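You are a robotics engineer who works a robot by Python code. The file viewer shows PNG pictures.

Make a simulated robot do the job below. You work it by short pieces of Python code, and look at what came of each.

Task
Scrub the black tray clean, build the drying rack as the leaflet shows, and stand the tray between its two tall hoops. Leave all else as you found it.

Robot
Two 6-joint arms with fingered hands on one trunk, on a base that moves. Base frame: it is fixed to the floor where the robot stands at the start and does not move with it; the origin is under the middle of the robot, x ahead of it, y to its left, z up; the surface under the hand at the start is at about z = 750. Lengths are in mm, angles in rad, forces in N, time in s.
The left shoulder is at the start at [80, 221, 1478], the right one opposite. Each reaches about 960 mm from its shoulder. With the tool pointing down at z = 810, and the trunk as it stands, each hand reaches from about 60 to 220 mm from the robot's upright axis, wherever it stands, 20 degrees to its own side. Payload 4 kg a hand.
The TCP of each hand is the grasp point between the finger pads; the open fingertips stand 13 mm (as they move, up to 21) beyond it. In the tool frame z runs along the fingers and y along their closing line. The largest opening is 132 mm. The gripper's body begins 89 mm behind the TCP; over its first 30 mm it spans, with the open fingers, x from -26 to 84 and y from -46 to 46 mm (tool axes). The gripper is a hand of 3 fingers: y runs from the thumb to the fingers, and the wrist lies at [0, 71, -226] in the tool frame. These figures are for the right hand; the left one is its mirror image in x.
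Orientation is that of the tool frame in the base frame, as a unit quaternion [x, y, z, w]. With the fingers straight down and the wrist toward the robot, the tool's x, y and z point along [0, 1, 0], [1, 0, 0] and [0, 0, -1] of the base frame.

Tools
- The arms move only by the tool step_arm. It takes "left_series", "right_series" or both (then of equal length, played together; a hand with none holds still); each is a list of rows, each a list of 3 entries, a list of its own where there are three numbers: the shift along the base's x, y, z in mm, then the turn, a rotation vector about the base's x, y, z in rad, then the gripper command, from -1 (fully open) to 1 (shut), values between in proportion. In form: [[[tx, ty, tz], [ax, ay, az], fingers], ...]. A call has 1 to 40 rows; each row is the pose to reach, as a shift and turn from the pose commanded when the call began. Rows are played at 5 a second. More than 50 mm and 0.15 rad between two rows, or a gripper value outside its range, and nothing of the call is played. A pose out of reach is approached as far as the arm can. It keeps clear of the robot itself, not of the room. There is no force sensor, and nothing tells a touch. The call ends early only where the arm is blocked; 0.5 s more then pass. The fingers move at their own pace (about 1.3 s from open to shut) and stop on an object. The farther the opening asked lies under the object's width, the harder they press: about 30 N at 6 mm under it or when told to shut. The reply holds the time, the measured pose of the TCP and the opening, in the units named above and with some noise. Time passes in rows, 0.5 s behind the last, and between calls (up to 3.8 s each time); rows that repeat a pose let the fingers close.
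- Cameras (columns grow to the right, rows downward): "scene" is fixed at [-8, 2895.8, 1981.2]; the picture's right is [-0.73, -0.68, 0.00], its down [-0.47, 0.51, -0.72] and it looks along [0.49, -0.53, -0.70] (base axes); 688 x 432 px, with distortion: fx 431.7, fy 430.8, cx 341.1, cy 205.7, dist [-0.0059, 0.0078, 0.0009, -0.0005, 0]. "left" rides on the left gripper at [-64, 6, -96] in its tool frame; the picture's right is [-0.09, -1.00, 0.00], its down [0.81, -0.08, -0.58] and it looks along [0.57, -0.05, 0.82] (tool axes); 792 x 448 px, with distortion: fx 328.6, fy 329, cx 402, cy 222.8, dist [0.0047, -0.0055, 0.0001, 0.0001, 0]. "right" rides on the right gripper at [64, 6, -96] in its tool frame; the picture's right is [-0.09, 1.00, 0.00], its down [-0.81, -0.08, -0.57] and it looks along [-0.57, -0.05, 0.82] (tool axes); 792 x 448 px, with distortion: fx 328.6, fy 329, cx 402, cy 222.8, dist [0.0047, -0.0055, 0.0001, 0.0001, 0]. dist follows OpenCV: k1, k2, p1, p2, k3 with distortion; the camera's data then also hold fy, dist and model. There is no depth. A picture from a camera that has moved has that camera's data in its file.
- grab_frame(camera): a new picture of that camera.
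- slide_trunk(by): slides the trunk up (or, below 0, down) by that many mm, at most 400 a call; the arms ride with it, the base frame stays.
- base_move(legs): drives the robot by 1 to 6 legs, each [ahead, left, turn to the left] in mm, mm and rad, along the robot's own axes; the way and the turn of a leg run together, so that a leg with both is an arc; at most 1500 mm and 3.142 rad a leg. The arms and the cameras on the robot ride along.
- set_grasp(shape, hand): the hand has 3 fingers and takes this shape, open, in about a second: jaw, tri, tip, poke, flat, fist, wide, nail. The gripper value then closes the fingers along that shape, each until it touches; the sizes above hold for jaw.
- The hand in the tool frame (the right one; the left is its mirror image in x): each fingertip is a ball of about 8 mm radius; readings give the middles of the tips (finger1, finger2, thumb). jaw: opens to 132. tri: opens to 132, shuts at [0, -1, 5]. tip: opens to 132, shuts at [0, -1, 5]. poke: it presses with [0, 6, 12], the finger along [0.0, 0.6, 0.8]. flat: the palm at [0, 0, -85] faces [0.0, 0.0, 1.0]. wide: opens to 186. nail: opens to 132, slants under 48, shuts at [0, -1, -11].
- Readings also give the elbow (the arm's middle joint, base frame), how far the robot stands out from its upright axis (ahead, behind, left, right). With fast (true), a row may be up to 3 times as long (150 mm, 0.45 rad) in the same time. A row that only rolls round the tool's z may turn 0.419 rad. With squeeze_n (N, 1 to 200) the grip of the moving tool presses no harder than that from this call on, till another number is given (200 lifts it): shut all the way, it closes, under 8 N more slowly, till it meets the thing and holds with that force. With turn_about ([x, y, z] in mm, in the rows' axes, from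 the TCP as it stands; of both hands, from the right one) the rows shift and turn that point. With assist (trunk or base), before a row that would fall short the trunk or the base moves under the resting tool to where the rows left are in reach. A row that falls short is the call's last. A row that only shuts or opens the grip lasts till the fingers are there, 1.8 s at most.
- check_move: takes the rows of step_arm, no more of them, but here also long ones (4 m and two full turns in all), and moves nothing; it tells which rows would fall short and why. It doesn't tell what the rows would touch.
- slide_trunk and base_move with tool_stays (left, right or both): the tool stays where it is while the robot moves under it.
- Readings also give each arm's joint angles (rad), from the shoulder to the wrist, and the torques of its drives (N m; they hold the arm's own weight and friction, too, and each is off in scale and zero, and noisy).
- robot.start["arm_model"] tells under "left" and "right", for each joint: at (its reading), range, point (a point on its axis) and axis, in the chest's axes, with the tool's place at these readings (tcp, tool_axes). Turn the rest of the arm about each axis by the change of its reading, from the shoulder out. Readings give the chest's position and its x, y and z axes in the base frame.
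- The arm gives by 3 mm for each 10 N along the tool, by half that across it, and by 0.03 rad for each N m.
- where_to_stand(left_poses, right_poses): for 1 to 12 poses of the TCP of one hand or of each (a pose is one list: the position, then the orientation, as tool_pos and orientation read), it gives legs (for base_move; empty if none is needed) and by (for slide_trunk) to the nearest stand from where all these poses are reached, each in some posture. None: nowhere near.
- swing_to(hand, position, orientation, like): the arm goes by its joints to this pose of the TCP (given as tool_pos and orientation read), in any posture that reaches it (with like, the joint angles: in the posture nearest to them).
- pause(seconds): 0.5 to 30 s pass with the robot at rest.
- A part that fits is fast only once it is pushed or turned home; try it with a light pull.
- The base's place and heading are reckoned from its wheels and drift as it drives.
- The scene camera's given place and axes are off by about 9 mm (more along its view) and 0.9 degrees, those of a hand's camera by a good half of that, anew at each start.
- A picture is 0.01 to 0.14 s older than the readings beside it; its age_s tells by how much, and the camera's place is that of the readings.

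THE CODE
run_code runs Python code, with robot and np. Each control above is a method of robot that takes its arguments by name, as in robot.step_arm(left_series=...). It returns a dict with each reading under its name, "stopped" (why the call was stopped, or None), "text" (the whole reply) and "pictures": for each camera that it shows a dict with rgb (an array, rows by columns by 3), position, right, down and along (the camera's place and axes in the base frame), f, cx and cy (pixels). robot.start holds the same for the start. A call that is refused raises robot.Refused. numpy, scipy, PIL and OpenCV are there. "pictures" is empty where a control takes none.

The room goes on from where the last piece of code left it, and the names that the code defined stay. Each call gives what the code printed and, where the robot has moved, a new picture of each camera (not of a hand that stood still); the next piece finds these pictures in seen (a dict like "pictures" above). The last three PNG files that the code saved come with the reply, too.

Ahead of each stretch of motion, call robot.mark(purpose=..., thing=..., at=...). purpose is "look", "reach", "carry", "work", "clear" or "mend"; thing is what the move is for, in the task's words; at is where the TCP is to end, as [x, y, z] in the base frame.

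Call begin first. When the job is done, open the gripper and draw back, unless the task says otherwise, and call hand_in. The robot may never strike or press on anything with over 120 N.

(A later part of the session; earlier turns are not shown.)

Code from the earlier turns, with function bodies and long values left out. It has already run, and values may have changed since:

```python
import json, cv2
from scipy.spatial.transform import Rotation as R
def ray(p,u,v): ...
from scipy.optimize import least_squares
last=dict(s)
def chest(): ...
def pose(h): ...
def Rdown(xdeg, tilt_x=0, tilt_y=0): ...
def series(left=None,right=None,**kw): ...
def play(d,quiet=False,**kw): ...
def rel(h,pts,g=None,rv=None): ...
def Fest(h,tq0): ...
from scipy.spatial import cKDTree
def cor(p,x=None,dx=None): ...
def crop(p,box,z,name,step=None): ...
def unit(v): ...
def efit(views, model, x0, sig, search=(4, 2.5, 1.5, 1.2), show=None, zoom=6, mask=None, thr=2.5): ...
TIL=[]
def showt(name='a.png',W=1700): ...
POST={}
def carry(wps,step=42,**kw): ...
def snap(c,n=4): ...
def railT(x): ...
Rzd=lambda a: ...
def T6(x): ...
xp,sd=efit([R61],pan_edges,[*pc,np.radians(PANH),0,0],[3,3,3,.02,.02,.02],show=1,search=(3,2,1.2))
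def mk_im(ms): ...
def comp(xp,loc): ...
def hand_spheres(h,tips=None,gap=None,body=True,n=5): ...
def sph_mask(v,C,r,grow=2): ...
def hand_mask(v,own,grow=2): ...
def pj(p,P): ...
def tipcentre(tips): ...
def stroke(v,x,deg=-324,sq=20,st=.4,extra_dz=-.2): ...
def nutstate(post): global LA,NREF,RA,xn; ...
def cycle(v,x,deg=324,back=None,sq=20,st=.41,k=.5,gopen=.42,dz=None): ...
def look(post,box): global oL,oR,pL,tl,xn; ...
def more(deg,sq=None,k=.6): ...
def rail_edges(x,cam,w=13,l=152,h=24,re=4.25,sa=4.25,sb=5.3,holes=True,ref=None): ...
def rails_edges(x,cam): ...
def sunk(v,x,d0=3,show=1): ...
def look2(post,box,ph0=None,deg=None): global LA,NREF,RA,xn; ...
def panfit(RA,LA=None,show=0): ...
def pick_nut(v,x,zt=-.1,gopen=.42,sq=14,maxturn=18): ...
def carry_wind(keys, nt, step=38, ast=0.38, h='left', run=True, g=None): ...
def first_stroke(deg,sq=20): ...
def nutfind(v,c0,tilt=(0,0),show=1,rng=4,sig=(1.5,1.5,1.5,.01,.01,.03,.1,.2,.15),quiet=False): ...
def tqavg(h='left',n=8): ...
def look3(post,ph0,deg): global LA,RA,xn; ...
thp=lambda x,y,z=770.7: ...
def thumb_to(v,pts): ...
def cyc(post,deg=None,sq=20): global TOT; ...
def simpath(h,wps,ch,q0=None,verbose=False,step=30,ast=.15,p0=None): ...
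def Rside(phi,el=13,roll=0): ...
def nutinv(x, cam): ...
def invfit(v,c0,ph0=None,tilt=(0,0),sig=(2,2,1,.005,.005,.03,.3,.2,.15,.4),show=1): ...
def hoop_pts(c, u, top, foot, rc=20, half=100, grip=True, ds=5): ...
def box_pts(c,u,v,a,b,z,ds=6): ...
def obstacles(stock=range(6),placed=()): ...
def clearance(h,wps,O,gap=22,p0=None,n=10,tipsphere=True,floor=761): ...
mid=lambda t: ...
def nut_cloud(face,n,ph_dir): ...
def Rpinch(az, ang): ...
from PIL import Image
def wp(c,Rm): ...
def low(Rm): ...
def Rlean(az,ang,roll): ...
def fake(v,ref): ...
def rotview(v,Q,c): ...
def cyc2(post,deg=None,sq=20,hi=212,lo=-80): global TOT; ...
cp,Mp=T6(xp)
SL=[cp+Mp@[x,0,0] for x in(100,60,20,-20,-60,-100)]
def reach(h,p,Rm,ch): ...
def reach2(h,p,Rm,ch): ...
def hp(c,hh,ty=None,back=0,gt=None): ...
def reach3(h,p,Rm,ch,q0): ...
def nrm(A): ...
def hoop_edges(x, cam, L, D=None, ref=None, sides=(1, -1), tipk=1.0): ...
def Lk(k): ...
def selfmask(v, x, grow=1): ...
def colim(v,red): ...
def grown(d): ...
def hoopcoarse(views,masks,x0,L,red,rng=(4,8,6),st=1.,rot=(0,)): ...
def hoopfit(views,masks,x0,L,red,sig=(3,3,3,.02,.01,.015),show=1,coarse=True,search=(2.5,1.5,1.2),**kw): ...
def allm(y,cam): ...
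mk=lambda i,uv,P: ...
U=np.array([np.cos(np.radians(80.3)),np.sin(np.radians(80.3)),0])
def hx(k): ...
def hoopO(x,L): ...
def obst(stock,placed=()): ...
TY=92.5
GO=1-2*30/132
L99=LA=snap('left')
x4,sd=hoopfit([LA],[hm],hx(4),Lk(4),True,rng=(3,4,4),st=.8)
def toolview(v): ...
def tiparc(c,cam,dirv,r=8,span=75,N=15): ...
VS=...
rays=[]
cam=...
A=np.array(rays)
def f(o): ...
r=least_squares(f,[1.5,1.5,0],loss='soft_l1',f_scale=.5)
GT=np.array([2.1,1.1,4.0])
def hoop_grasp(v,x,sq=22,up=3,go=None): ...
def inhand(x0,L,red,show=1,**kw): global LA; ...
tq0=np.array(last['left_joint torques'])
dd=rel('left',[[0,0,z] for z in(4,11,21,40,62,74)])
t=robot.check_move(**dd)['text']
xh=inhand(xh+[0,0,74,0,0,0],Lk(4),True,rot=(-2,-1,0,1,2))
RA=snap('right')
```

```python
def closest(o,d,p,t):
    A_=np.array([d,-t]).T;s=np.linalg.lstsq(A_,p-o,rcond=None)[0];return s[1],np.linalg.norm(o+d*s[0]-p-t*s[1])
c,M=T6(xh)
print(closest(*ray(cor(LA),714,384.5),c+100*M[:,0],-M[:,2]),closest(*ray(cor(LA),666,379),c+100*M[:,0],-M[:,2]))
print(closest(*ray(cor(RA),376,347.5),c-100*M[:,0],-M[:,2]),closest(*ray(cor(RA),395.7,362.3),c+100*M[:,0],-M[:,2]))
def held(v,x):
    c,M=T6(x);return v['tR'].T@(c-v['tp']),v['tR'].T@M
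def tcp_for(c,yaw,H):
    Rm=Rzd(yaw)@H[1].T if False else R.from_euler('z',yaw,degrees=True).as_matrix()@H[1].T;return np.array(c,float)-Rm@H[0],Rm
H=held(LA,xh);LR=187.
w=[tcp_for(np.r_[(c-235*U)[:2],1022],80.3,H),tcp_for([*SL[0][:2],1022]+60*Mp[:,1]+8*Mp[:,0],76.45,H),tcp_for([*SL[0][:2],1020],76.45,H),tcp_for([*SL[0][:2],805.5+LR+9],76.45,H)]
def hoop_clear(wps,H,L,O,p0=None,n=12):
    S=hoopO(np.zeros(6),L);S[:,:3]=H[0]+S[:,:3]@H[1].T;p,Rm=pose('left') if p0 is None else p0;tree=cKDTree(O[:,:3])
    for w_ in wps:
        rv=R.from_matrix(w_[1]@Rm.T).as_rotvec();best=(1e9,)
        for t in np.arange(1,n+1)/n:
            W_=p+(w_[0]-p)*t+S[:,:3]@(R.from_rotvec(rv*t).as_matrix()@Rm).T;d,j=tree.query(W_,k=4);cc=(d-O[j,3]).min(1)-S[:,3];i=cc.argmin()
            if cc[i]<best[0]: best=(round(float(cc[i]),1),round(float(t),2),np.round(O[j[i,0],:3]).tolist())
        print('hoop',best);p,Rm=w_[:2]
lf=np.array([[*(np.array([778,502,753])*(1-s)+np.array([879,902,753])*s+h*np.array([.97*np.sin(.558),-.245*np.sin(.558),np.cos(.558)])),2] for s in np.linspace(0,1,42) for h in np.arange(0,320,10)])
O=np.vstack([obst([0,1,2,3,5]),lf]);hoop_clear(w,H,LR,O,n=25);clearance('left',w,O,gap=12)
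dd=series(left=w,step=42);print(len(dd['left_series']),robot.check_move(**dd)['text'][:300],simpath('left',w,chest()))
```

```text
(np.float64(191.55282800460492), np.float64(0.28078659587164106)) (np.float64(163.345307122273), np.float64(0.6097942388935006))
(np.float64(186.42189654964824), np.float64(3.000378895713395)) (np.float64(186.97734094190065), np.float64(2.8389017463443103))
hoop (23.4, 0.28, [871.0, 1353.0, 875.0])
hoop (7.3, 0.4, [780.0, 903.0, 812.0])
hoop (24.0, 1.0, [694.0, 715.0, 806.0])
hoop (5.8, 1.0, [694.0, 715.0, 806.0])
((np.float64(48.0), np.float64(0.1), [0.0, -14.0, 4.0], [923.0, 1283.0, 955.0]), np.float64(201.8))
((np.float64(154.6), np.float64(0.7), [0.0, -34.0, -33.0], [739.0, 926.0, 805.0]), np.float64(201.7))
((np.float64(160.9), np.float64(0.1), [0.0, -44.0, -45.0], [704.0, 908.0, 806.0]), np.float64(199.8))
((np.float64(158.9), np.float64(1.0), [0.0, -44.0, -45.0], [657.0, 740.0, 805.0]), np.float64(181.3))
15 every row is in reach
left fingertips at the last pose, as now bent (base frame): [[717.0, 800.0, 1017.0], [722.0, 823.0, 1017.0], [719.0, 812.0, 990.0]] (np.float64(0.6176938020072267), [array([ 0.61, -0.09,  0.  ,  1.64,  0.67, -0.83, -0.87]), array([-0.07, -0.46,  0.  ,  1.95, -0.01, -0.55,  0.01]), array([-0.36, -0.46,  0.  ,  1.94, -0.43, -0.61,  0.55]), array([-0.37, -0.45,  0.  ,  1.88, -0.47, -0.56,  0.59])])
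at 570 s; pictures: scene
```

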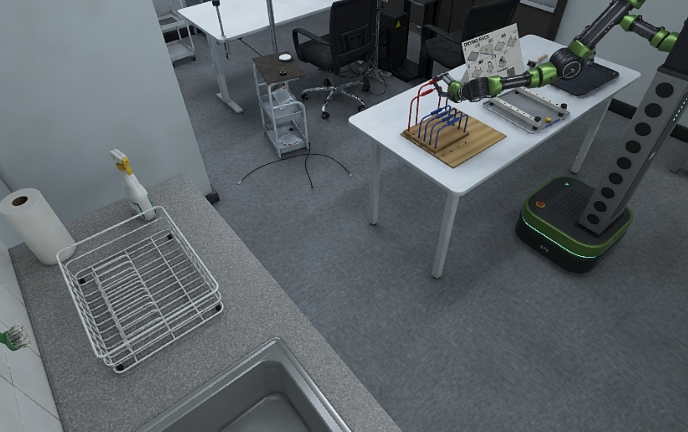

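```python
LR=189.5
w=[tcp_for(np.r_[(c-225*U)[:2],1029],80.3,H),tcp_for([*SL[0][:2],1027]+30*Mp[:,1]+5*Mp[:,0],76.45,H),tcp_for([*SL[0][:2],805.5+LR+9],76.45,H)]
hoop_clear(w,H,LR,O,n=25);carry(w)
def pred(H,v=None):
    p,Rm=pose('left') if v is None else (v['tp'],v['tR']);return np.r_[p+Rm@H[0],R.from_matrix(Rm@H[1]).as_euler('ZYX')]
TIL.clear();xh=inhand(pred(H),LR,True,rot=(-1.5,-.7,0,.7,1.5));showt('a.png');RA=snap('right');print(last['left_fingertips'])
Image.fromarray(LA['rgb']).resize((1584,896),Image.LANCZOS).save('b.png');crop(RA,(270,170,430,448),4,'c.png')
```

```text
hoop (23.5, 0.32, [870.0, 1349.0, 875.0])
hoop (10.5, 0.4, [780.0, 903.0, 812.0])
hoop (5.8, 1.0, [694.0, 715.0, 806.0])
left [ 715.3  812.2 1004.6] head 77.4 z [0.973, -0.218, 0.074] gap 17.5 q [-0.374, -0.456, 0.0, 1.895, -0.478, -0.571, 0.597] tq [-0.91, 1.96, 0.35, 6.96, -0.09, 0.74, -0.03]
hoop [ 717.44  815.07 1003.97] [77.34  0.29 -1.2 ] sd [0.35 0.13 0.03] [0.16 0.03 0.04] tool [1.53 0.74 2.4 ]
[[-12.6, 12.4, 4.1], [12.2, 13.1, 4.5], [-0.2, -13.8, 2.2]]
at 575 s; pictures: scene, left, a.png, b.png, c.png
```

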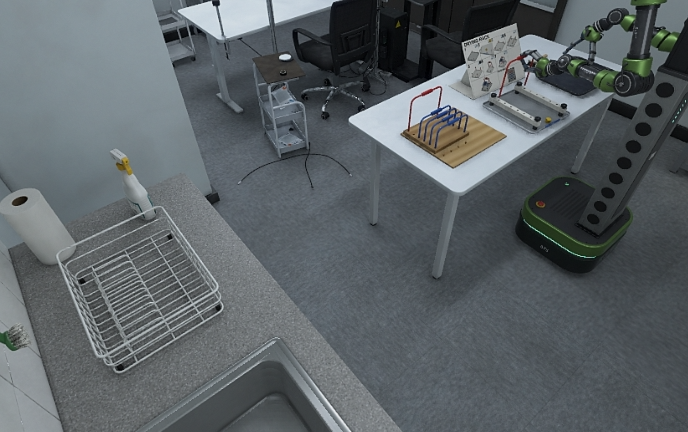

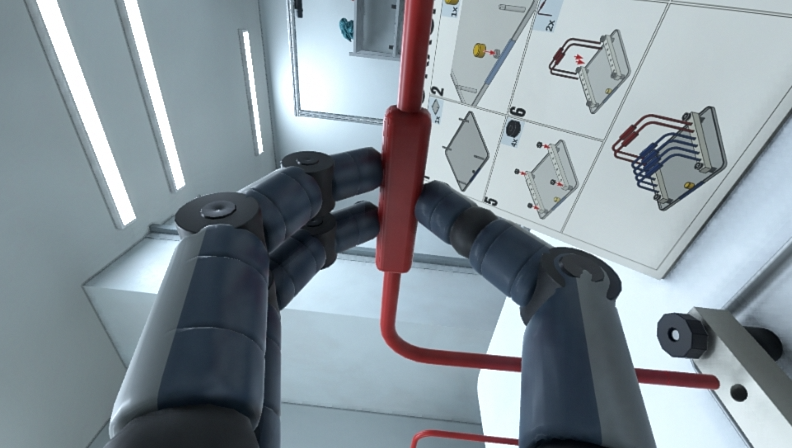

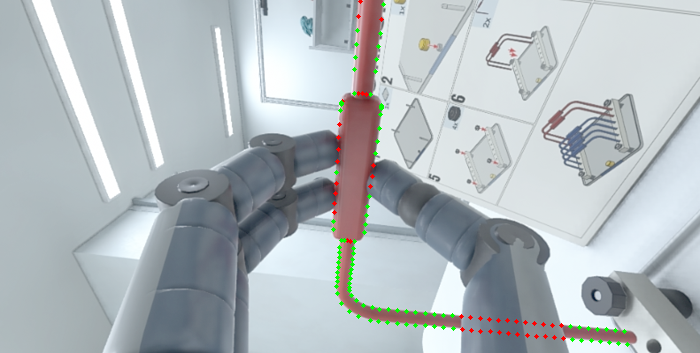

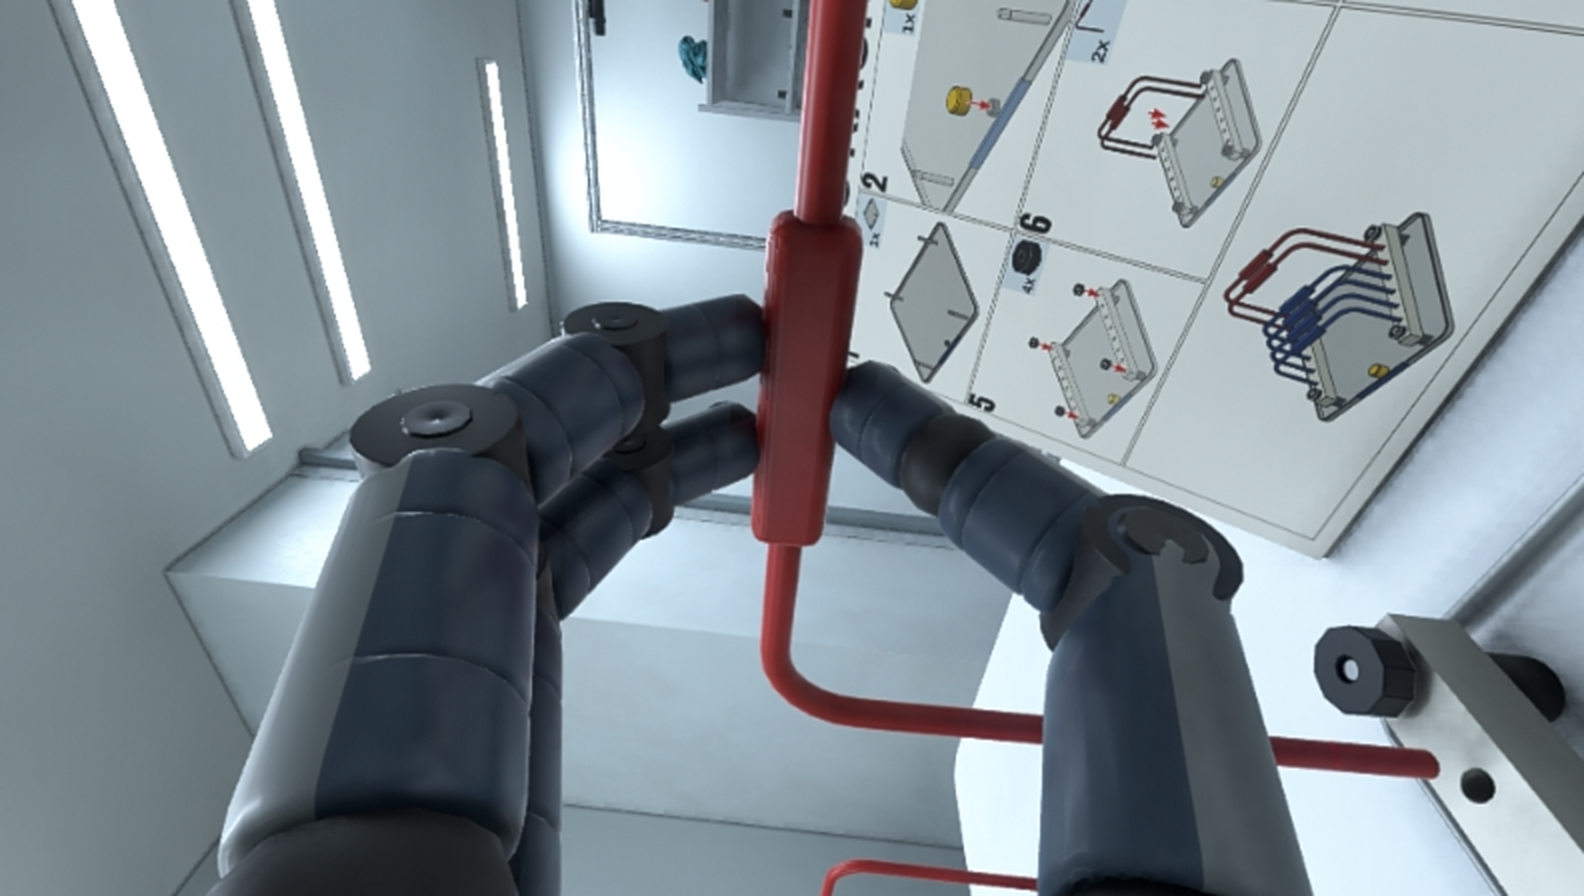

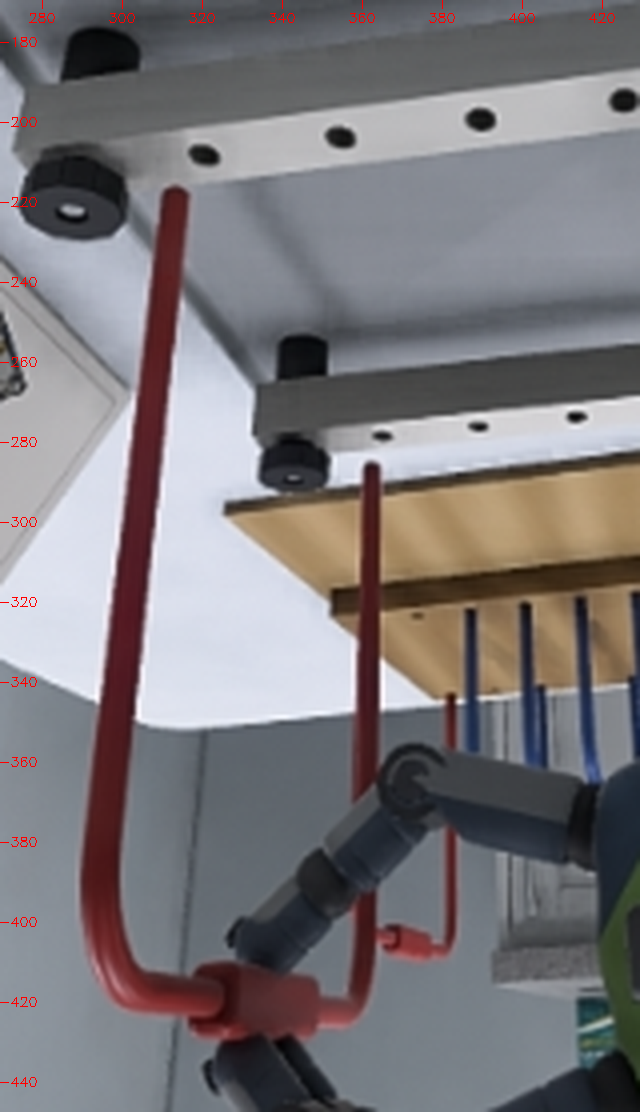

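```python
def end_edges(x,cam,L,rw=3.3):
    c,M=T6(x);cl=M.T@(cam-c);P=[];T=[]
    for s in(1,-1):
        a=np.arctan2(cl[1],cl[0]-s*100)+np.radians(np.linspace(-45,45,9));P.append(np.c_[s*100+rw*np.cos(a),rw*np.sin(a),0*a-L]);T.append(np.c_[-np.sin(a),np.cos(a),0*a])
    return c+np.vstack(P)@M.T,np.vstack(T)@M.T
RO=np.zeros((2,3));RZ=-11.6
def rails2(x,cam,ro):
    out=[rail_edges(comp(x,[ro[i][0],s*100+ro[i][1],RZ+ro[i][2],0,0,0]),cam,w=13.05,l=152,h=23.7,ref=comp(xp,[0,s*100,RZ,0,0,0])) for i,s in enumerate((-1,1))]
    return np.vstack([o[0] for o in out]),np.vstack([o[1] for o in out])
def relpose(xa,xb):
    ca,Ma=T6(xa);cb,Mb=T6(xb);return np.r_[Ma.T@(cb-ca),R.from_matrix(Ma.T@Mb).as_euler('ZYX')]
def hoopmask(v,x,L,grow=1):
    S=hoopO(x,L);S=np.vstack([S,(S[1:]+S[:-1])[np.linalg.norm(S[1:,:3]-S[:-1,:3],axis=1)<6]/2]);return sph_mask(v,S[:,:3],S[:,3]+.3,grow)
PLACED=[]
def joint(LA,RA,xh,L,red,slot,ends=True,show=1,fitL=False,fitro=False):
    cL,cR=cor(LA),cor(RA);nuts=np.array([np.array(POST[k])+[0,0,-3] for k in POST])
    oth=lambda v:np.any([hoopmask(v,x,l,2) for x,l in PLACED]+[np.zeros((448,792),bool)],0)
    hL=hand_mask(LA,LA,3);hR=hand_mask(RA,LA,3)|hand_mask(RA,RA,2)
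    Lv=L if ends else xh[2]-806.5
    xr=hoopcoarse([RA],[hR],xh,Lv,red,rng=(3,4,4),st=.8)
    mR=hR|sph_mask(RA,nuts,[15.5]*4,1)|hoopmask(RA,xr,Lv,2)|oth(RA);mL=hL|sph_mask(LA,nuts,[15.5]*4,1)|hoopmask(LA,xh,Lv,2)|oth(LA)
    pR,_=efit([RA],lambda x,cam:rails2(x,cam,RO),xp,[3,3,3,.02,.02,.02],search=(5,3,2,1.2),mask=mk_im([mR]))
    xr,_=hoopfit([RA],[hR|oth(RA)],xr,Lv,red,sig=(2,2,2,.006,.006,.008),show=0,coarse=False)
    h0=relpose(pR,xr);cr_,Mr=T6(xr);ch_,Mh=T6(xh);d0=np.r_[ch_-cr_,R.from_matrix(Mh@Mr.T).as_rotvec()]
    nH=[0,0];sm=[selfmask(LA,xh),selfmask(RA,xr)]
    def model(y,cam):
        left=np.linalg.norm(cam-cL['position'])<1;xq=y[:6]
        if left:
            cq,Mq=T6(xq);Q=R.from_rotvec(y[15:18]).as_matrix();xq=np.r_[cr_+y[12:15]+Q@(cq-cr_),R.from_matrix(Q@Mq).as_euler('ZYX')]
        xx=comp(xq,y[6:12]);a=hoop_edges(xx,cam,Lv,ref=xh if left else xr);e=end_edges(xx,cam,y[18]);b=rails2(xq,cam,y[19:25].reshape(2,3))
        if not ends: e=(np.zeros((0,3)),np.zeros((0,3)))
        nH[0 if left else 1]=len(a[0])+len(e[0]);return np.vstack([a[0],e[0],b[0]]),np.vstack([a[1],e[1],b[1]])
    oR=oth(RA);oL=oth(LA)&False
    def mask(i,uv,P):
        cv=(cL,cR)[i];ish=np.arange(len(P))<nH[i]
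        return np.where(ish,mk_im([hL,hR|oR])(i,uv,P)&sm[i](P),mk_im([mL,mR])(i,uv,P))&((P-cv['position'])@cv['along']>20)
    y0=np.r_[pR,h0,d0,L,RO.ravel()];sig=np.r_[2,2,2,.01,.01,.01,3,3,3,.02,.02,.02,3,3,3,.01,.01,.01,2 if fitL else .05,[.4 if fitro else .05]*6]
    y,sd=efit([LA,RA],model,y0,sig,search=(3,2,1.5,1.2),mask=mask,show=show)
    c,M=T6(y[6:12]);ro=y[19:25].reshape(2,3);E=np.array([c+M@[s*100,0,-y[18]]-[slot,s*100,RZ]-ro[i] for i,s in enumerate((-1,1))])
    print('ends (along rail, across, height): right',E[0],'left',E[1]);print('hoop in pan',y[6:9],np.degrees(y[9:12]),'sd',sd[6:9],'L %.2f'%y[18],'cam',y[12:15],np.degrees(y[15:18]))
    if fitro: print('rails',ro,sd[19:25])
    return y,E
TIL.clear();yj,E=joint(LA,RA,xh,LR,True,100,fitL=True,fitro=True);showt('a.png')
```

```text
ends (along rail, across, height): right [ 6.9  -2.56 14.46] left [ 3.26 -2.77 13.93]
hoop in pan [101.33  -2.39 192.34] [91.01  0.1  -1.13] sd [0.56 0.83 0.47] L 189.79 cam [-2.05  3.41 -3.85] [-0.22  0.01  0.23]
rails [[-0.06 -0.07 -0.1 ]
 [ 0.07  0.1   0.09]] [0.35 0.37 0.36 0.35 0.38 0.36]
at 575 s; pictures: a.png
```

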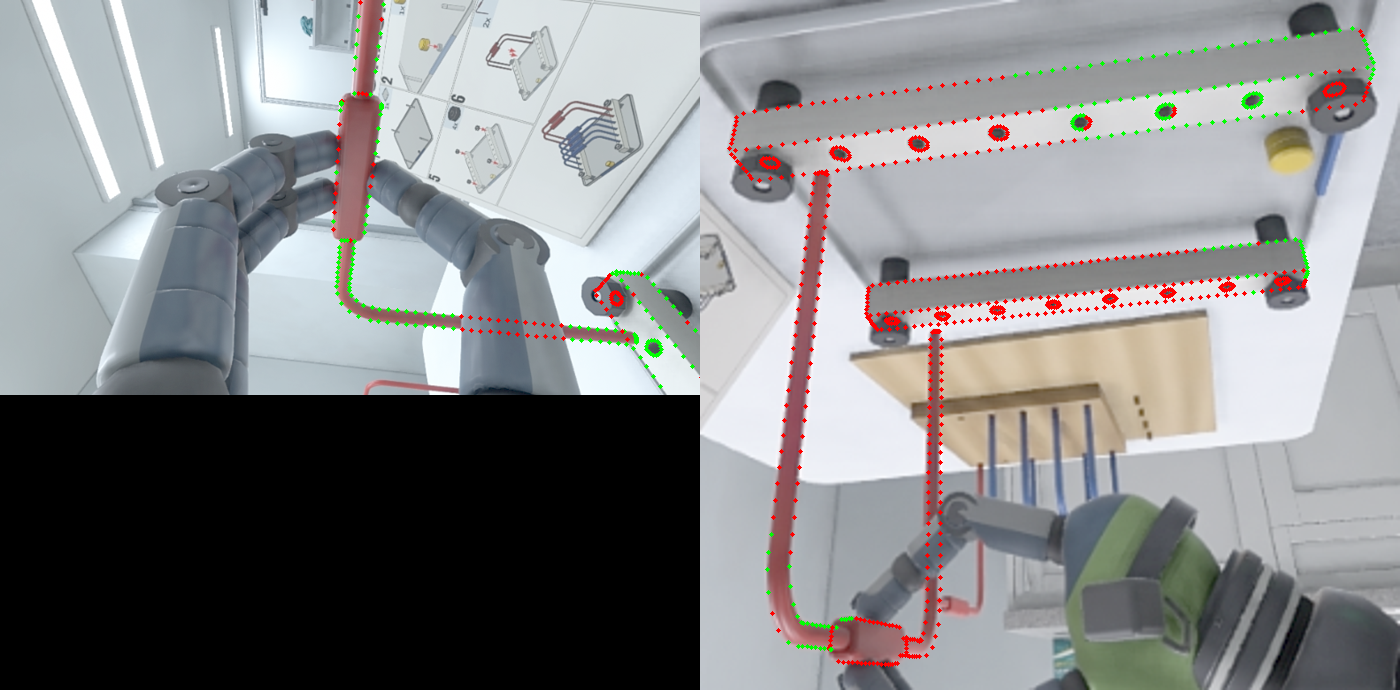

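```python
a=hand_mask(RA,LA,3);b=hand_mask(RA,RA,2);im=RA['rgb'].copy();im[a,0]=255;im[b,1]=255;Image.fromarray(im).save('a.png');print(RA['tips'],RA['cam'])
```

```text
[[ 11.8  73.6   5.9]
 [-11.7  74.7   6.3]
 [ -0.3 -74.5   4.3]] right
at 575 s; pictures: a.png
```

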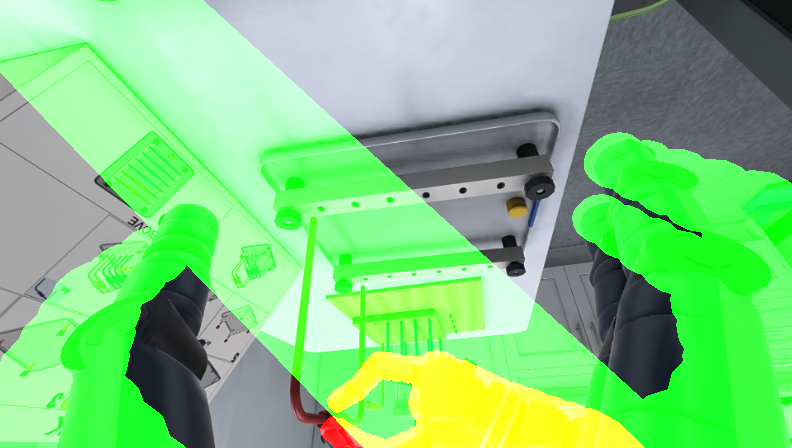

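```python
_m=np.zeros((448,792),np.uint8)
cv2.fillPoly(_m,[np.array([(160,200),(222,200),(216,320),(220,447),(52,447),(58,330),(110,290)]),np.array([(590,135),(660,135),(780,250),(785,447),(570,447),(584,300),(576,200)])],1);OWNR=_m>0
_hand_mask=globals().get('_hand_mask',hand_mask)
def hand_mask(v,own,grow=2):
    if v['cam']==own['cam']=='right' and own['tips'][0][1]>65: return OWNR
    S=hand_spheres(own['cam'],own['tips'],body=v['cam']!=own['cam']);C=own['tp']+S[:,:3]@own['tR'].T;cv=cor(v);w=C-cv['position'];d=np.linalg.norm(w,axis=1)
    k=np.arccos(w@cv['along']/d)+np.arcsin(np.minimum(S[:,3]/d,1))<np.radians(72);return sph_mask(v,C[k],S[k,3],grow)
TIL.clear();yj,E=joint(LA,RA,xh,LR,True,100,fitL=True,fitro=True);showt('a.png')
```

```text
ends (along rail, across, height): right [ 6.29 -2.18 13.96] left [ 3.77 -2.18 13.22]
hoop in pan [101.29  -1.82 191.8 ] [90.61  0.12 -1.13] sd [0.42 0.59 0.31] L 189.85 cam [-3.29  3.46 -3.62] [-0.09 -0.17  0.34]
rails [[-0.18  0.03 -0.17]
 [ 0.21  0.02  0.17]] [0.31 0.32 0.35 0.31 0.32 0.35]
at 575 s; pictures: a.png
```

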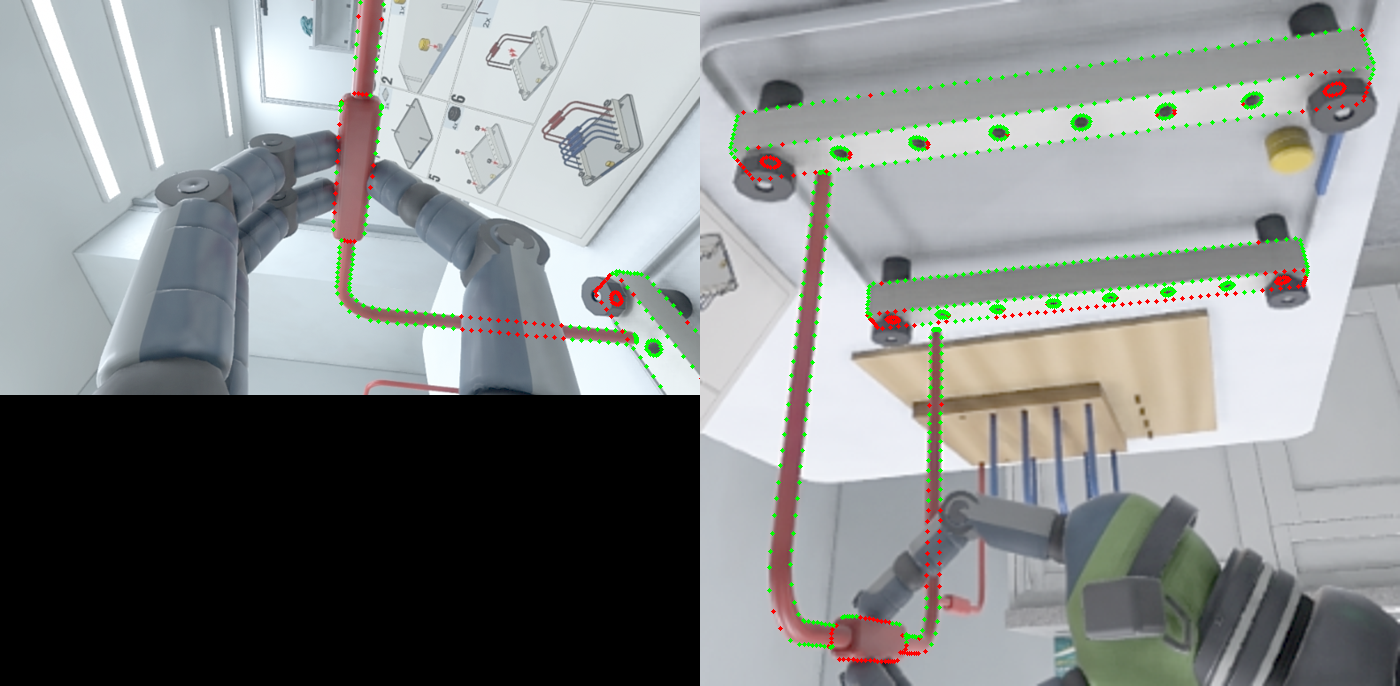

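```python
RO=yj[19:25].reshape(2,3).copy();LR=189.9
def hoop_delta(y,xh,slot,height,rot=True):
    Mp_=T6(y[:6])[1];c,M=T6(y[6:12]);ro=y[19:25].reshape(2,3);hR_=np.array([slot,-100,RZ])+ro[0];hL_=np.array([slot,100,RZ])+ro[1]
    X=unit(hL_-hR_);Z=unit(np.array([0,0,1.])-X*X[2]);Mt=np.stack([X,np.cross(Z,X),Z],1)
    if rot=='yaw': Mt=R.from_rotvec([0,0,R.from_matrix(Mt@M.T).as_rotvec()[2]]).as_matrix()@M
    elif not rot: Mt=M
    ct=(hR_+hL_)/2+[0,0,height]+y[18]*Mt[:,2]
    Q=Mp_@Mt@M.T@Mp_.T;a=LA['tp']-xh[:3];return Mp_@(ct-c)+Q@a-a,R.from_matrix(Q).as_rotvec()
def hoop_go(d,rv,fr=(.55,.9,1),frl=(.7,1,1),**kw):
    tq=np.array(last['left_joint torques']);print('move',d,np.degrees(rv))
    play(rel('left',[np.r_[d[:2]*a,d[2]*f] for f,a in zip(fr,frl)],rv=[rv*a for a in frl]),quiet=True,**kw);print('F',Fest('left',tq)[0],last['left_fingertips'])
def measure(L,red,slot,ends=True,name='a.png',rot=(-.7,0,.7)):
    global xh,RA,yj,E,H
    TIL.clear();xh=inhand(pred(H),L if ends or red else L-25,red,show=0,rot=rot);H=held(LA,xh);RA=snap('right');yj,E=joint(LA,RA,xh,L,red,slot,ends=ends)
    cv=cor(RA);pR=yj[:6]
    for s in(-1,1):
        u=pj(cv,comp(pR,[slot,s*100,RZ,0,0,0])[None,:3])[0].round().astype(int);TIL.append(crop(RA,(u[0]-20,u[1]-12,u[0]+20,u[1]+23),10,None))
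    if red: TIL.append(crop(LA,(670,340,790,430),4,None))
    showt(name)
H=held(LA,xh);d,rv=hoop_delta(yj,xh,100,3);hoop_go(d,rv);measure(LR,True,100)
```

```text
move [ -0.94   1.8  -10.52] [ 0.47  1.05 -0.72]
F [ 1.52 -1.83 -0.15] [[-12.6, 12.4, 4.1], [12.2, 13.1, 4.5], [-0.2, -13.8, 2.2]]
hoop [717.64 815.12 995.13] [76.92  0.17 -0.03] sd [0.35 0.17 0.03] [0.15 0.03 0.04] tool [1.57 0.73 2.68]
ends (along rail, across, height): right [ 0.84 -0.77  3.39] left [ 0.24 -0.76  3.01]
hoop in pan [100.4   -0.72 181.51] [90.06  0.01 -0.05] sd [0.23 0.32 0.14] L 189.91 cam [-3.06  2.15 -2.19] [-0.07 -0.07  0.21]
at 576 s; pictures: scene, left, a.png
```

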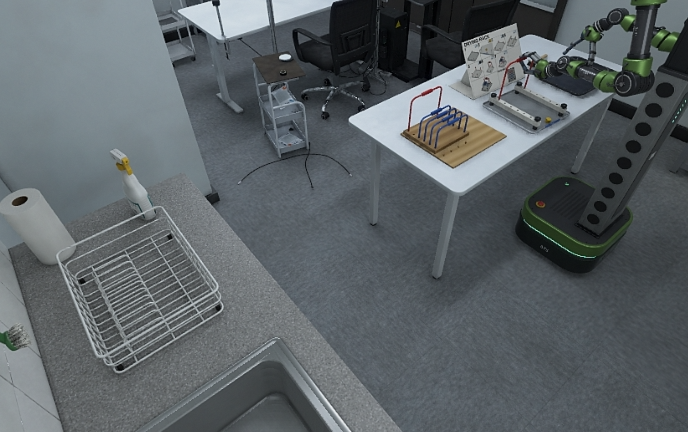

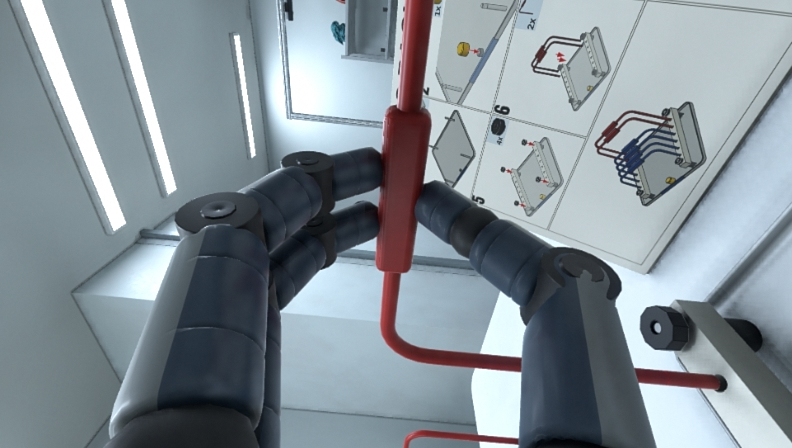

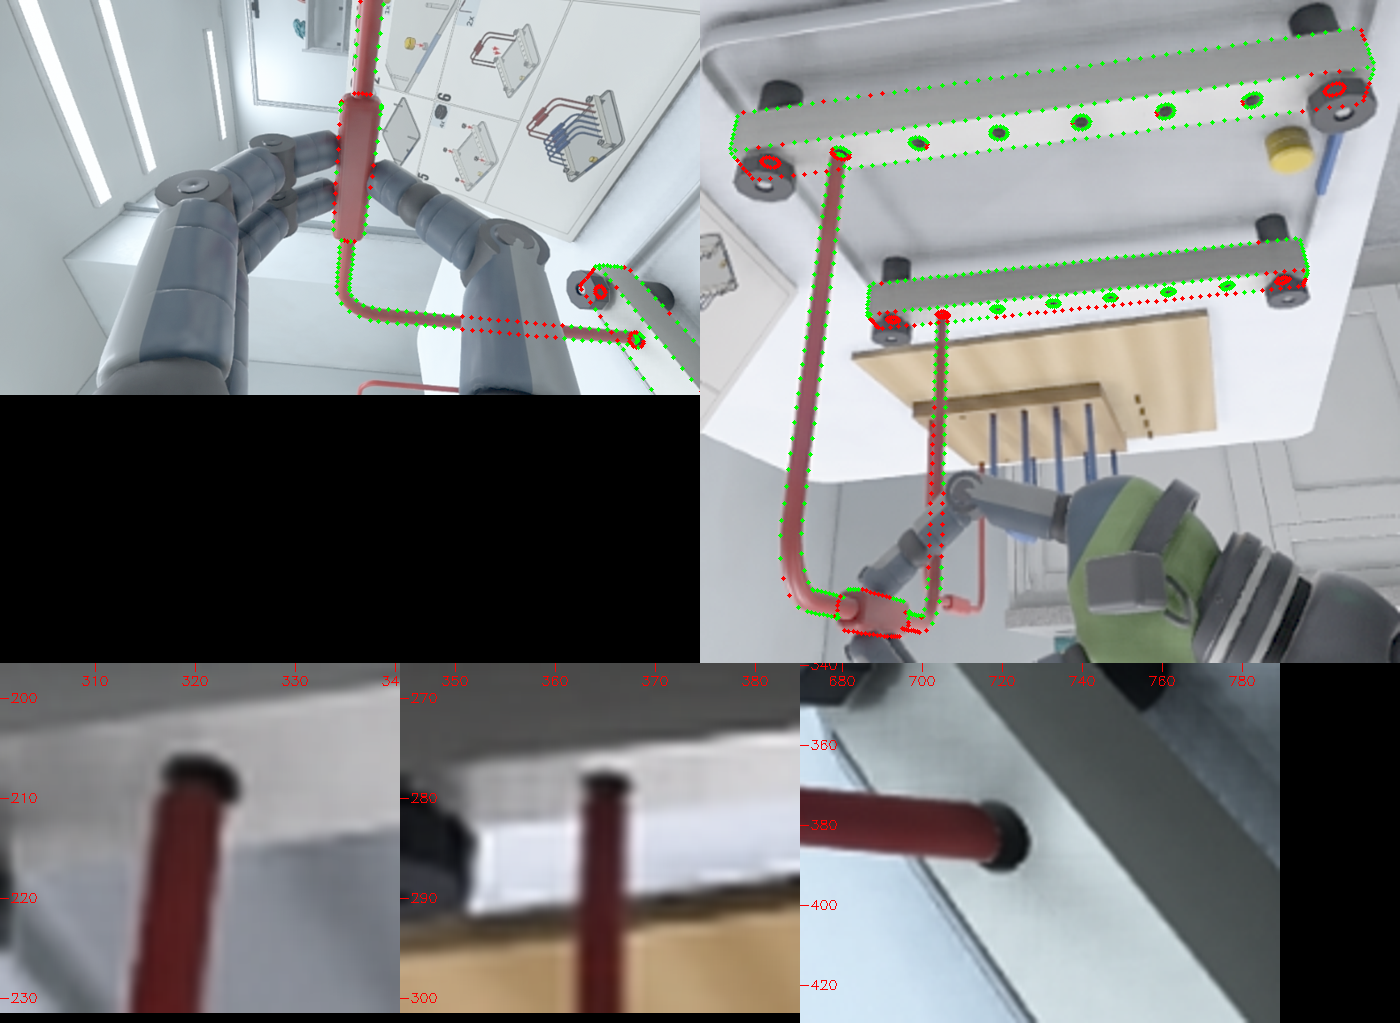

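```python
d,rv=hoop_delta(yj,xh,100,-7,rot='yaw');tqfree=np.array(last['left_joint torques']);hoop_go(d,rv,fr=(.12,.35,.65,1),frl=(1,1,1,1));measure(LR,True,100,ends=False)
```

```text
move [ -0.37   0.86 -10.2 ] [-0.   -0.   -0.17]
F [-2.33  1.49  0.89] [[-12.6, 12.4, 4.1], [12.2, 13.1, 4.5], [-0.2, -13.8, 2.2]]
hoop [717.42 815.7  984.15] [76.53  0.21  0.  ] sd [0.32 0.12 0.03] [0.15 0.03 0.05] tool [1.46 0.73 2.53]
ends (along rail, across, height): right [ 1.93  3.14 -7.44] left [ 1.74  3.15 -7.9 ]
hoop in pan [101.59   3.28 170.63] [89.94  0.03 -0.08] sd [0.27 0.51 0.16] L 189.90 cam [-4.39 -0.86 -2.23] [-0.06  0.01  0.34]
at 579 s; pictures: scene, left, a.png
```

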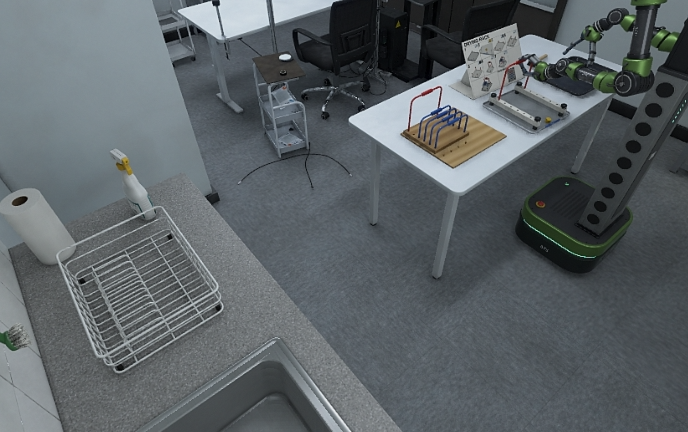

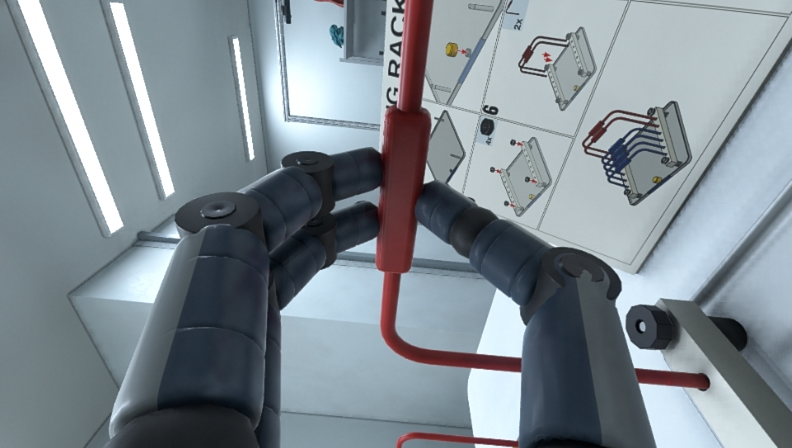

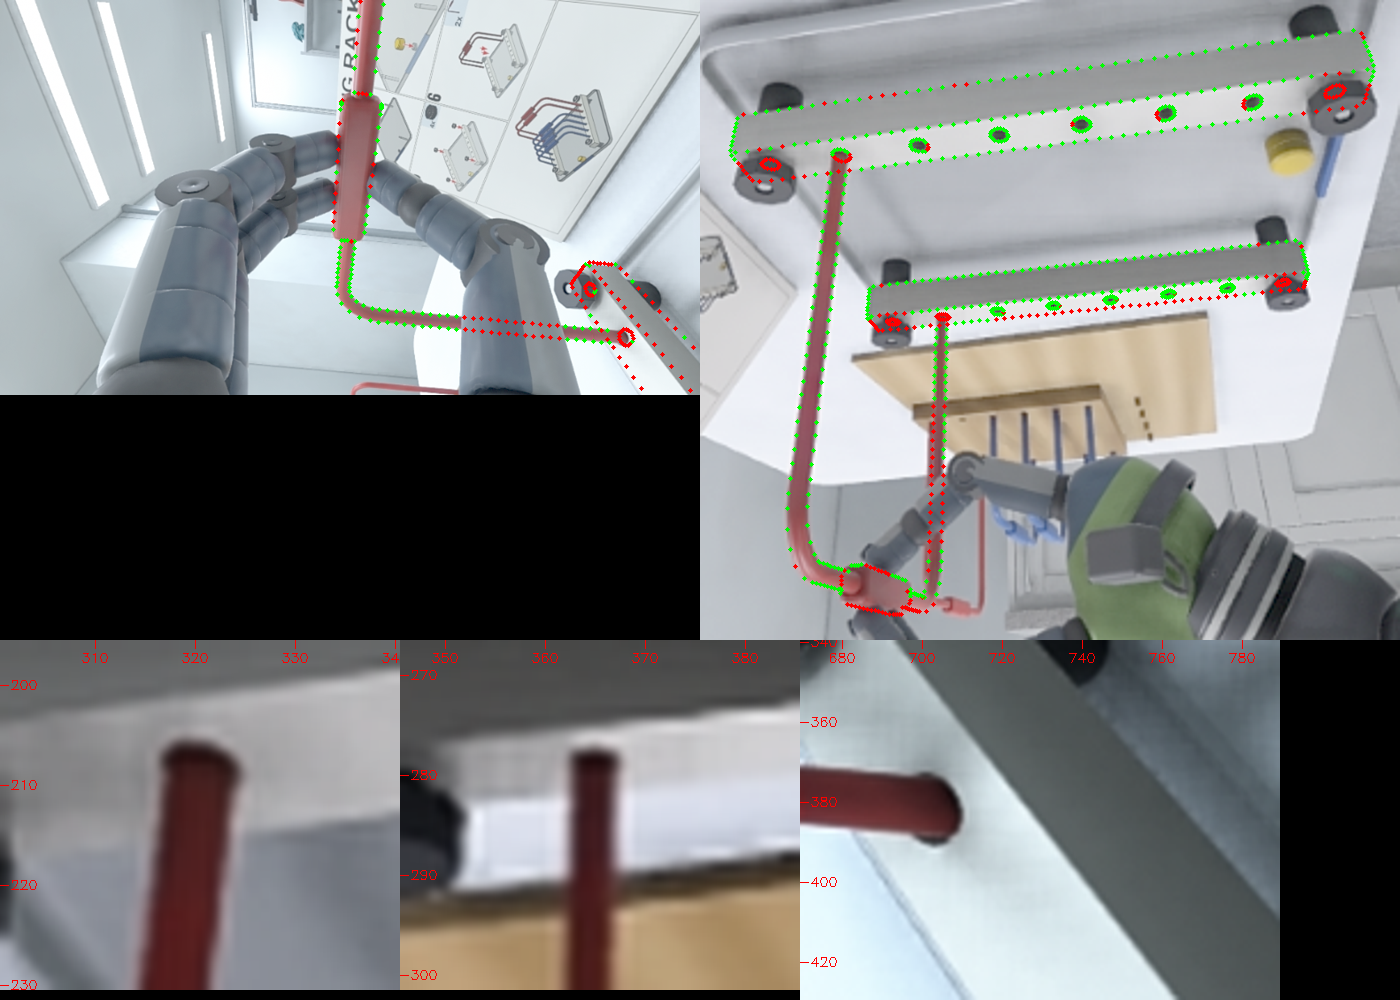

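```python
def depth(L,red,slot,d0,show=0):
    # how deep the legs stand, from the right camera, with the legs taken to be in their holes
    global RA,LA,xh
    RA=snap('right');xh=inhand(pred(H),min(L-25,160),red,show=0,rot=(-1,-.5,0,.5,1))
    nuts=np.array([np.array(POST[k])+[0,0,-3] for k in POST]);oth=np.any([hoopmask(RA,x,l,2) for x,l in PLACED]+[np.zeros((448,792),bool)],0)
    hR=hand_mask(RA,LA,3)|OWNR;x0=comp(PR[0],[slot,0,RZ+L-d0,np.pi/2,0,0]);Lv=L-d0-3
    mR=hR|sph_mask(RA,nuts,[15.5]*4,1)|hoopmask(RA,x0,Lv,3)|oth
    pR,_=efit([RA],lambda x,cam:rails2(x,cam,RO),PR[0],[3,3,3,.02,.02,.02],search=(4,2,1.2),mask=mk_im([mR]))
    x0=comp(pR,[slot,0,RZ+L-d0,np.pi/2,0,0]);x1=hoopcoarse([RA],[hR|oth],x0,Lv-5,red,rng=(.1,3,9),st=.7);h1=relpose(pR,x1);sm=selfmask(RA,x1)
    def m(y,cam):
        xx=comp(comp(pR,[slot+y[0],y[1],RZ-y[2],np.pi/2+y[3],y[4],y[5]]),[0,0,L,0,0,0]);return hoop_edges(xx,cam,L-d0-6,ref=x1)
    y,sd=efit([RA],m,[0,0,RZ+L-h1[2],0,0,(slot-h1[0])/L*-1*0],[.6,.6,3,.004,.006,.02],search=(3,2,1.2),mask=lambda i,uv,P:mk_im([hR|oth])(i,uv,P)&sm(P),show=show)
    print('depth %.1f (right %.1f left %.1f) off %s lean %.2f pan'%(y[2],y[2]-100*y[4],y[2]+100*y[4],y[:2],np.degrees(y[5])),pR[:3],np.degrees(pR[3:]));return y,pR
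PR=[yj[:6].copy()]
def push(dz,n=2,**kw):
    play(rel('left',[[0,0,-dz*(i+1)/n] for i in range(n)]),quiet=True,**kw);print('tcp z %.1f'%pose('left')[0][2],'F',Fest('left',tqfree)[0],last['left_fingertips'])
TIL.clear();depth(LR,True,100,7.5);push(8);yd,pR=depth(LR,True,100,15,show=1);showt('a.png')
```

```text
hoop [717.52 815.71 984.19] [76.57  0.2   0.01] sd [0.33 0.13 0.03] [0.15 0.03 0.06] tool [1.52 0.71 2.69]
depth 7.2 (right 7.1 left 7.3) off [ 0.7  -0.03] lean -0.06 pan [622.05 837.25 815.88] [-13.7   0.1  -0.1]
tcp z 976.2 F [-1.36  2.67  1.04] [[-12.6, 12.4, 4.1], [12.2, 13.1, 4.5], [-0.2, -13.8, 2.2]]
hoop [717.81 816.97 975.19] [76.71  0.21 -0.09] sd [0.39 0.19 0.03] [0.15 0.03 0.06] tool [1.95 0.68 3.14]
depth 15.9 (right 15.8 left 16.0) off [ 0.79 -0.04] lean -0.18 pan [621.99 837.28 815.81] [-13.73   0.07  -0.07]
at 581 s; pictures: scene, left, a.png
```

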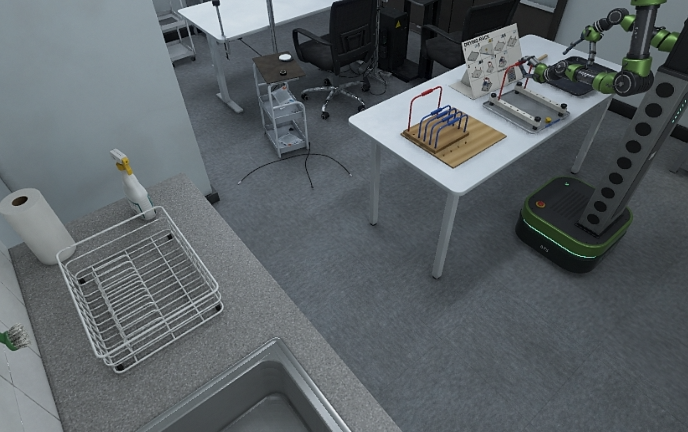

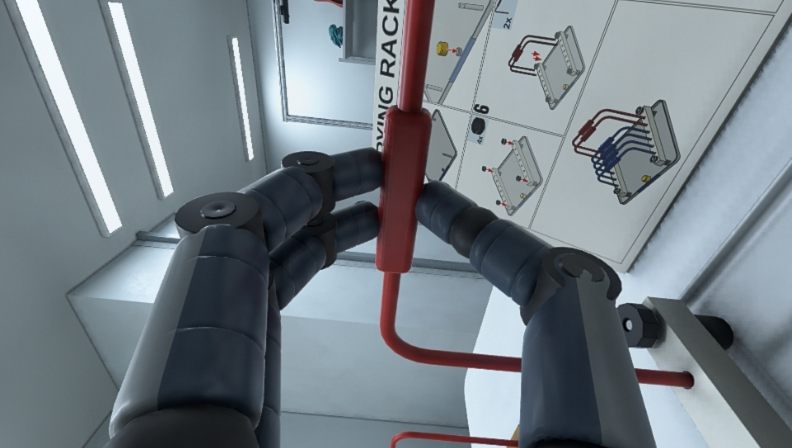

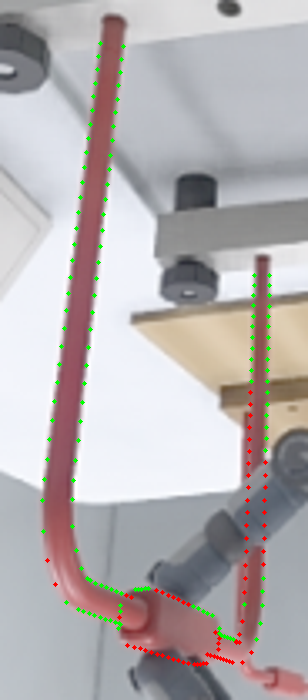

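```python
PR[0]=pR;TIL.clear();push(6);yd,pR=depth(LR,True,100,20,show=1);showt('a.png')
```

```text
tcp z 972.8 F [-2.28  1.47  3.7 ] [[-12.6, 12.4, 4.1], [12.2, 13.1, 4.5], [-0.2, -13.8, 2.2]]
hoop [716.62 816.76 970.96] [76.41  0.07 -0.14] sd [0.39 0.17 0.03] [0.15 0.03 0.06] tool [1.55 0.84 2.39]
depth 18.9 (right 19.3 left 18.6) off [0.59 0.06] lean -0.28 pan [621.88 837.02 815.74] [-13.77   0.06  -0.06]
at 586 s; pictures: scene, left, a.png
```

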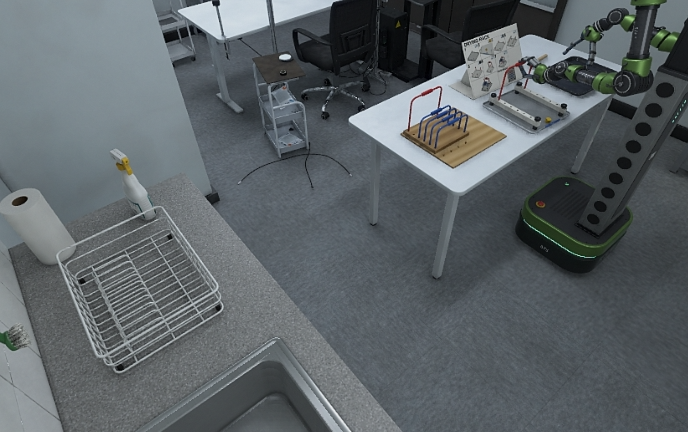

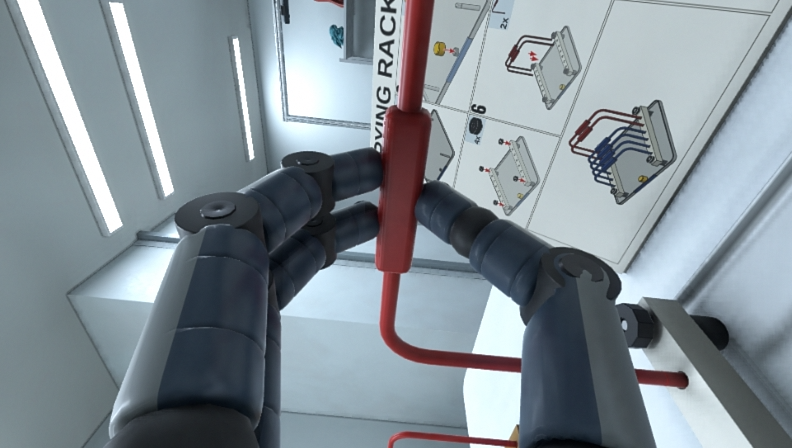

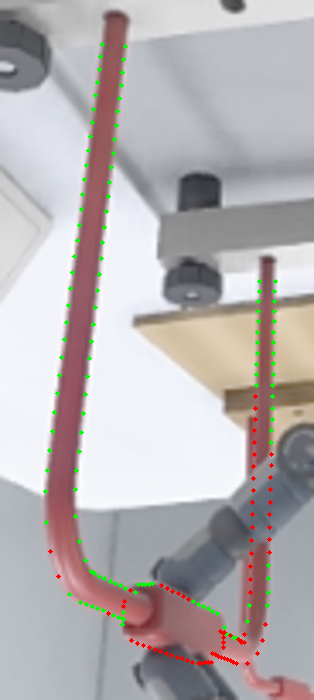

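```python
print(LA['tR'][:,2],last['left_joint torques'],tqfree)
TIL.clear();push(7);yd,pR=depth(LR,True,100,20,show=1);showt('a.png');print(LA['tR'][:,2],last['left_joint torques'])
```

```text
[ 0.97 -0.24  0.05] [-0.64, 0.75, -0.93, 5.13, 0.07, 0.07, -0.01] [-0.33  0.9  -0.95  6.68 -0.04  0.67 -0.09]
tcp z 970.3 F [-4.25  5.67 18.43] [[-11.9, 16.0, 4.5], [10.9, 16.3, 5.4], [0.1, -11.5, 1.5]]
hoop [718.23 816.1  972.08] [75.88  0.02  0.17] sd [0.41 0.19 0.03] [0.17 0.03 0.07] tool [2.18 3.52 2.07]
depth 18.9 (right 19.2 left 18.7) off [0.57 0.03] lean 0.06 pan [622.72 837.32 816.32] [-13.69   0.11  -0.03]
[ 0.97 -0.24  0.06] [-1.95, -3.54, -0.01, -2.39, 0.82, -1.83, -0.38]
at 587 s; pictures: scene, a.png
```

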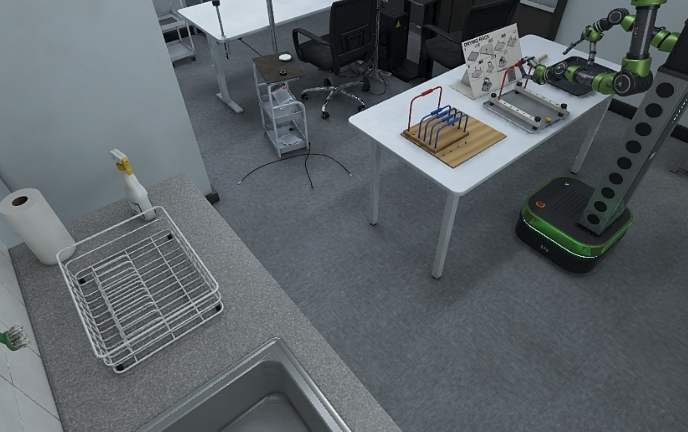

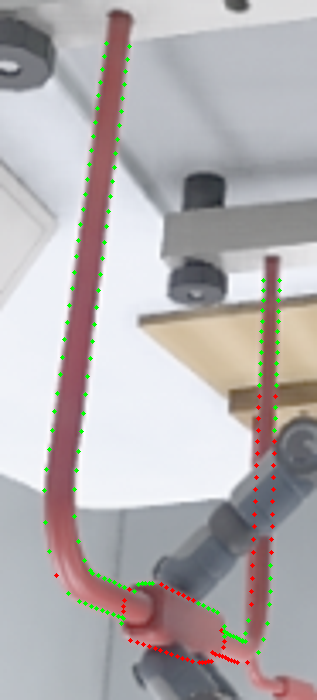

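```python
robot.mark(purpose='work',thing='first red hoop: light pull',at=list(map(float,pose('left')[0]+[0,0,5])))
TIL.clear();push(-14.5,n=3);yd,pR=depth(LR,True,100,17,show=1);showt('a.png');print(LA['tR'][:,2],last['left_joint torques'])
```

```text
tcp z 978.1 F [-0.69  1.22 -0.24] [[-11.8, 12.5, 4.1], [11.9, 12.8, 3.4], [-0.4, -13.8, 2.2]]
hoop [717.5  816.76 976.21] [76.71  0.17 -0.26] sd [0.37 0.18 0.03] [0.16 0.03 0.06] tool [2.13 0.21 3.33]
depth 14.7 (right 14.9 left 14.6) off [ 0.85 -0.08] lean -0.29 pan [621.76 838.28 815.58] [-13.66   0.02  -0.04]
[ 0.97 -0.24  0.05] [-0.78, 1.63, 0.12, 7.08, -0.04, 0.67, -0.08]
at 588 s; pictures: scene, left, a.png
```

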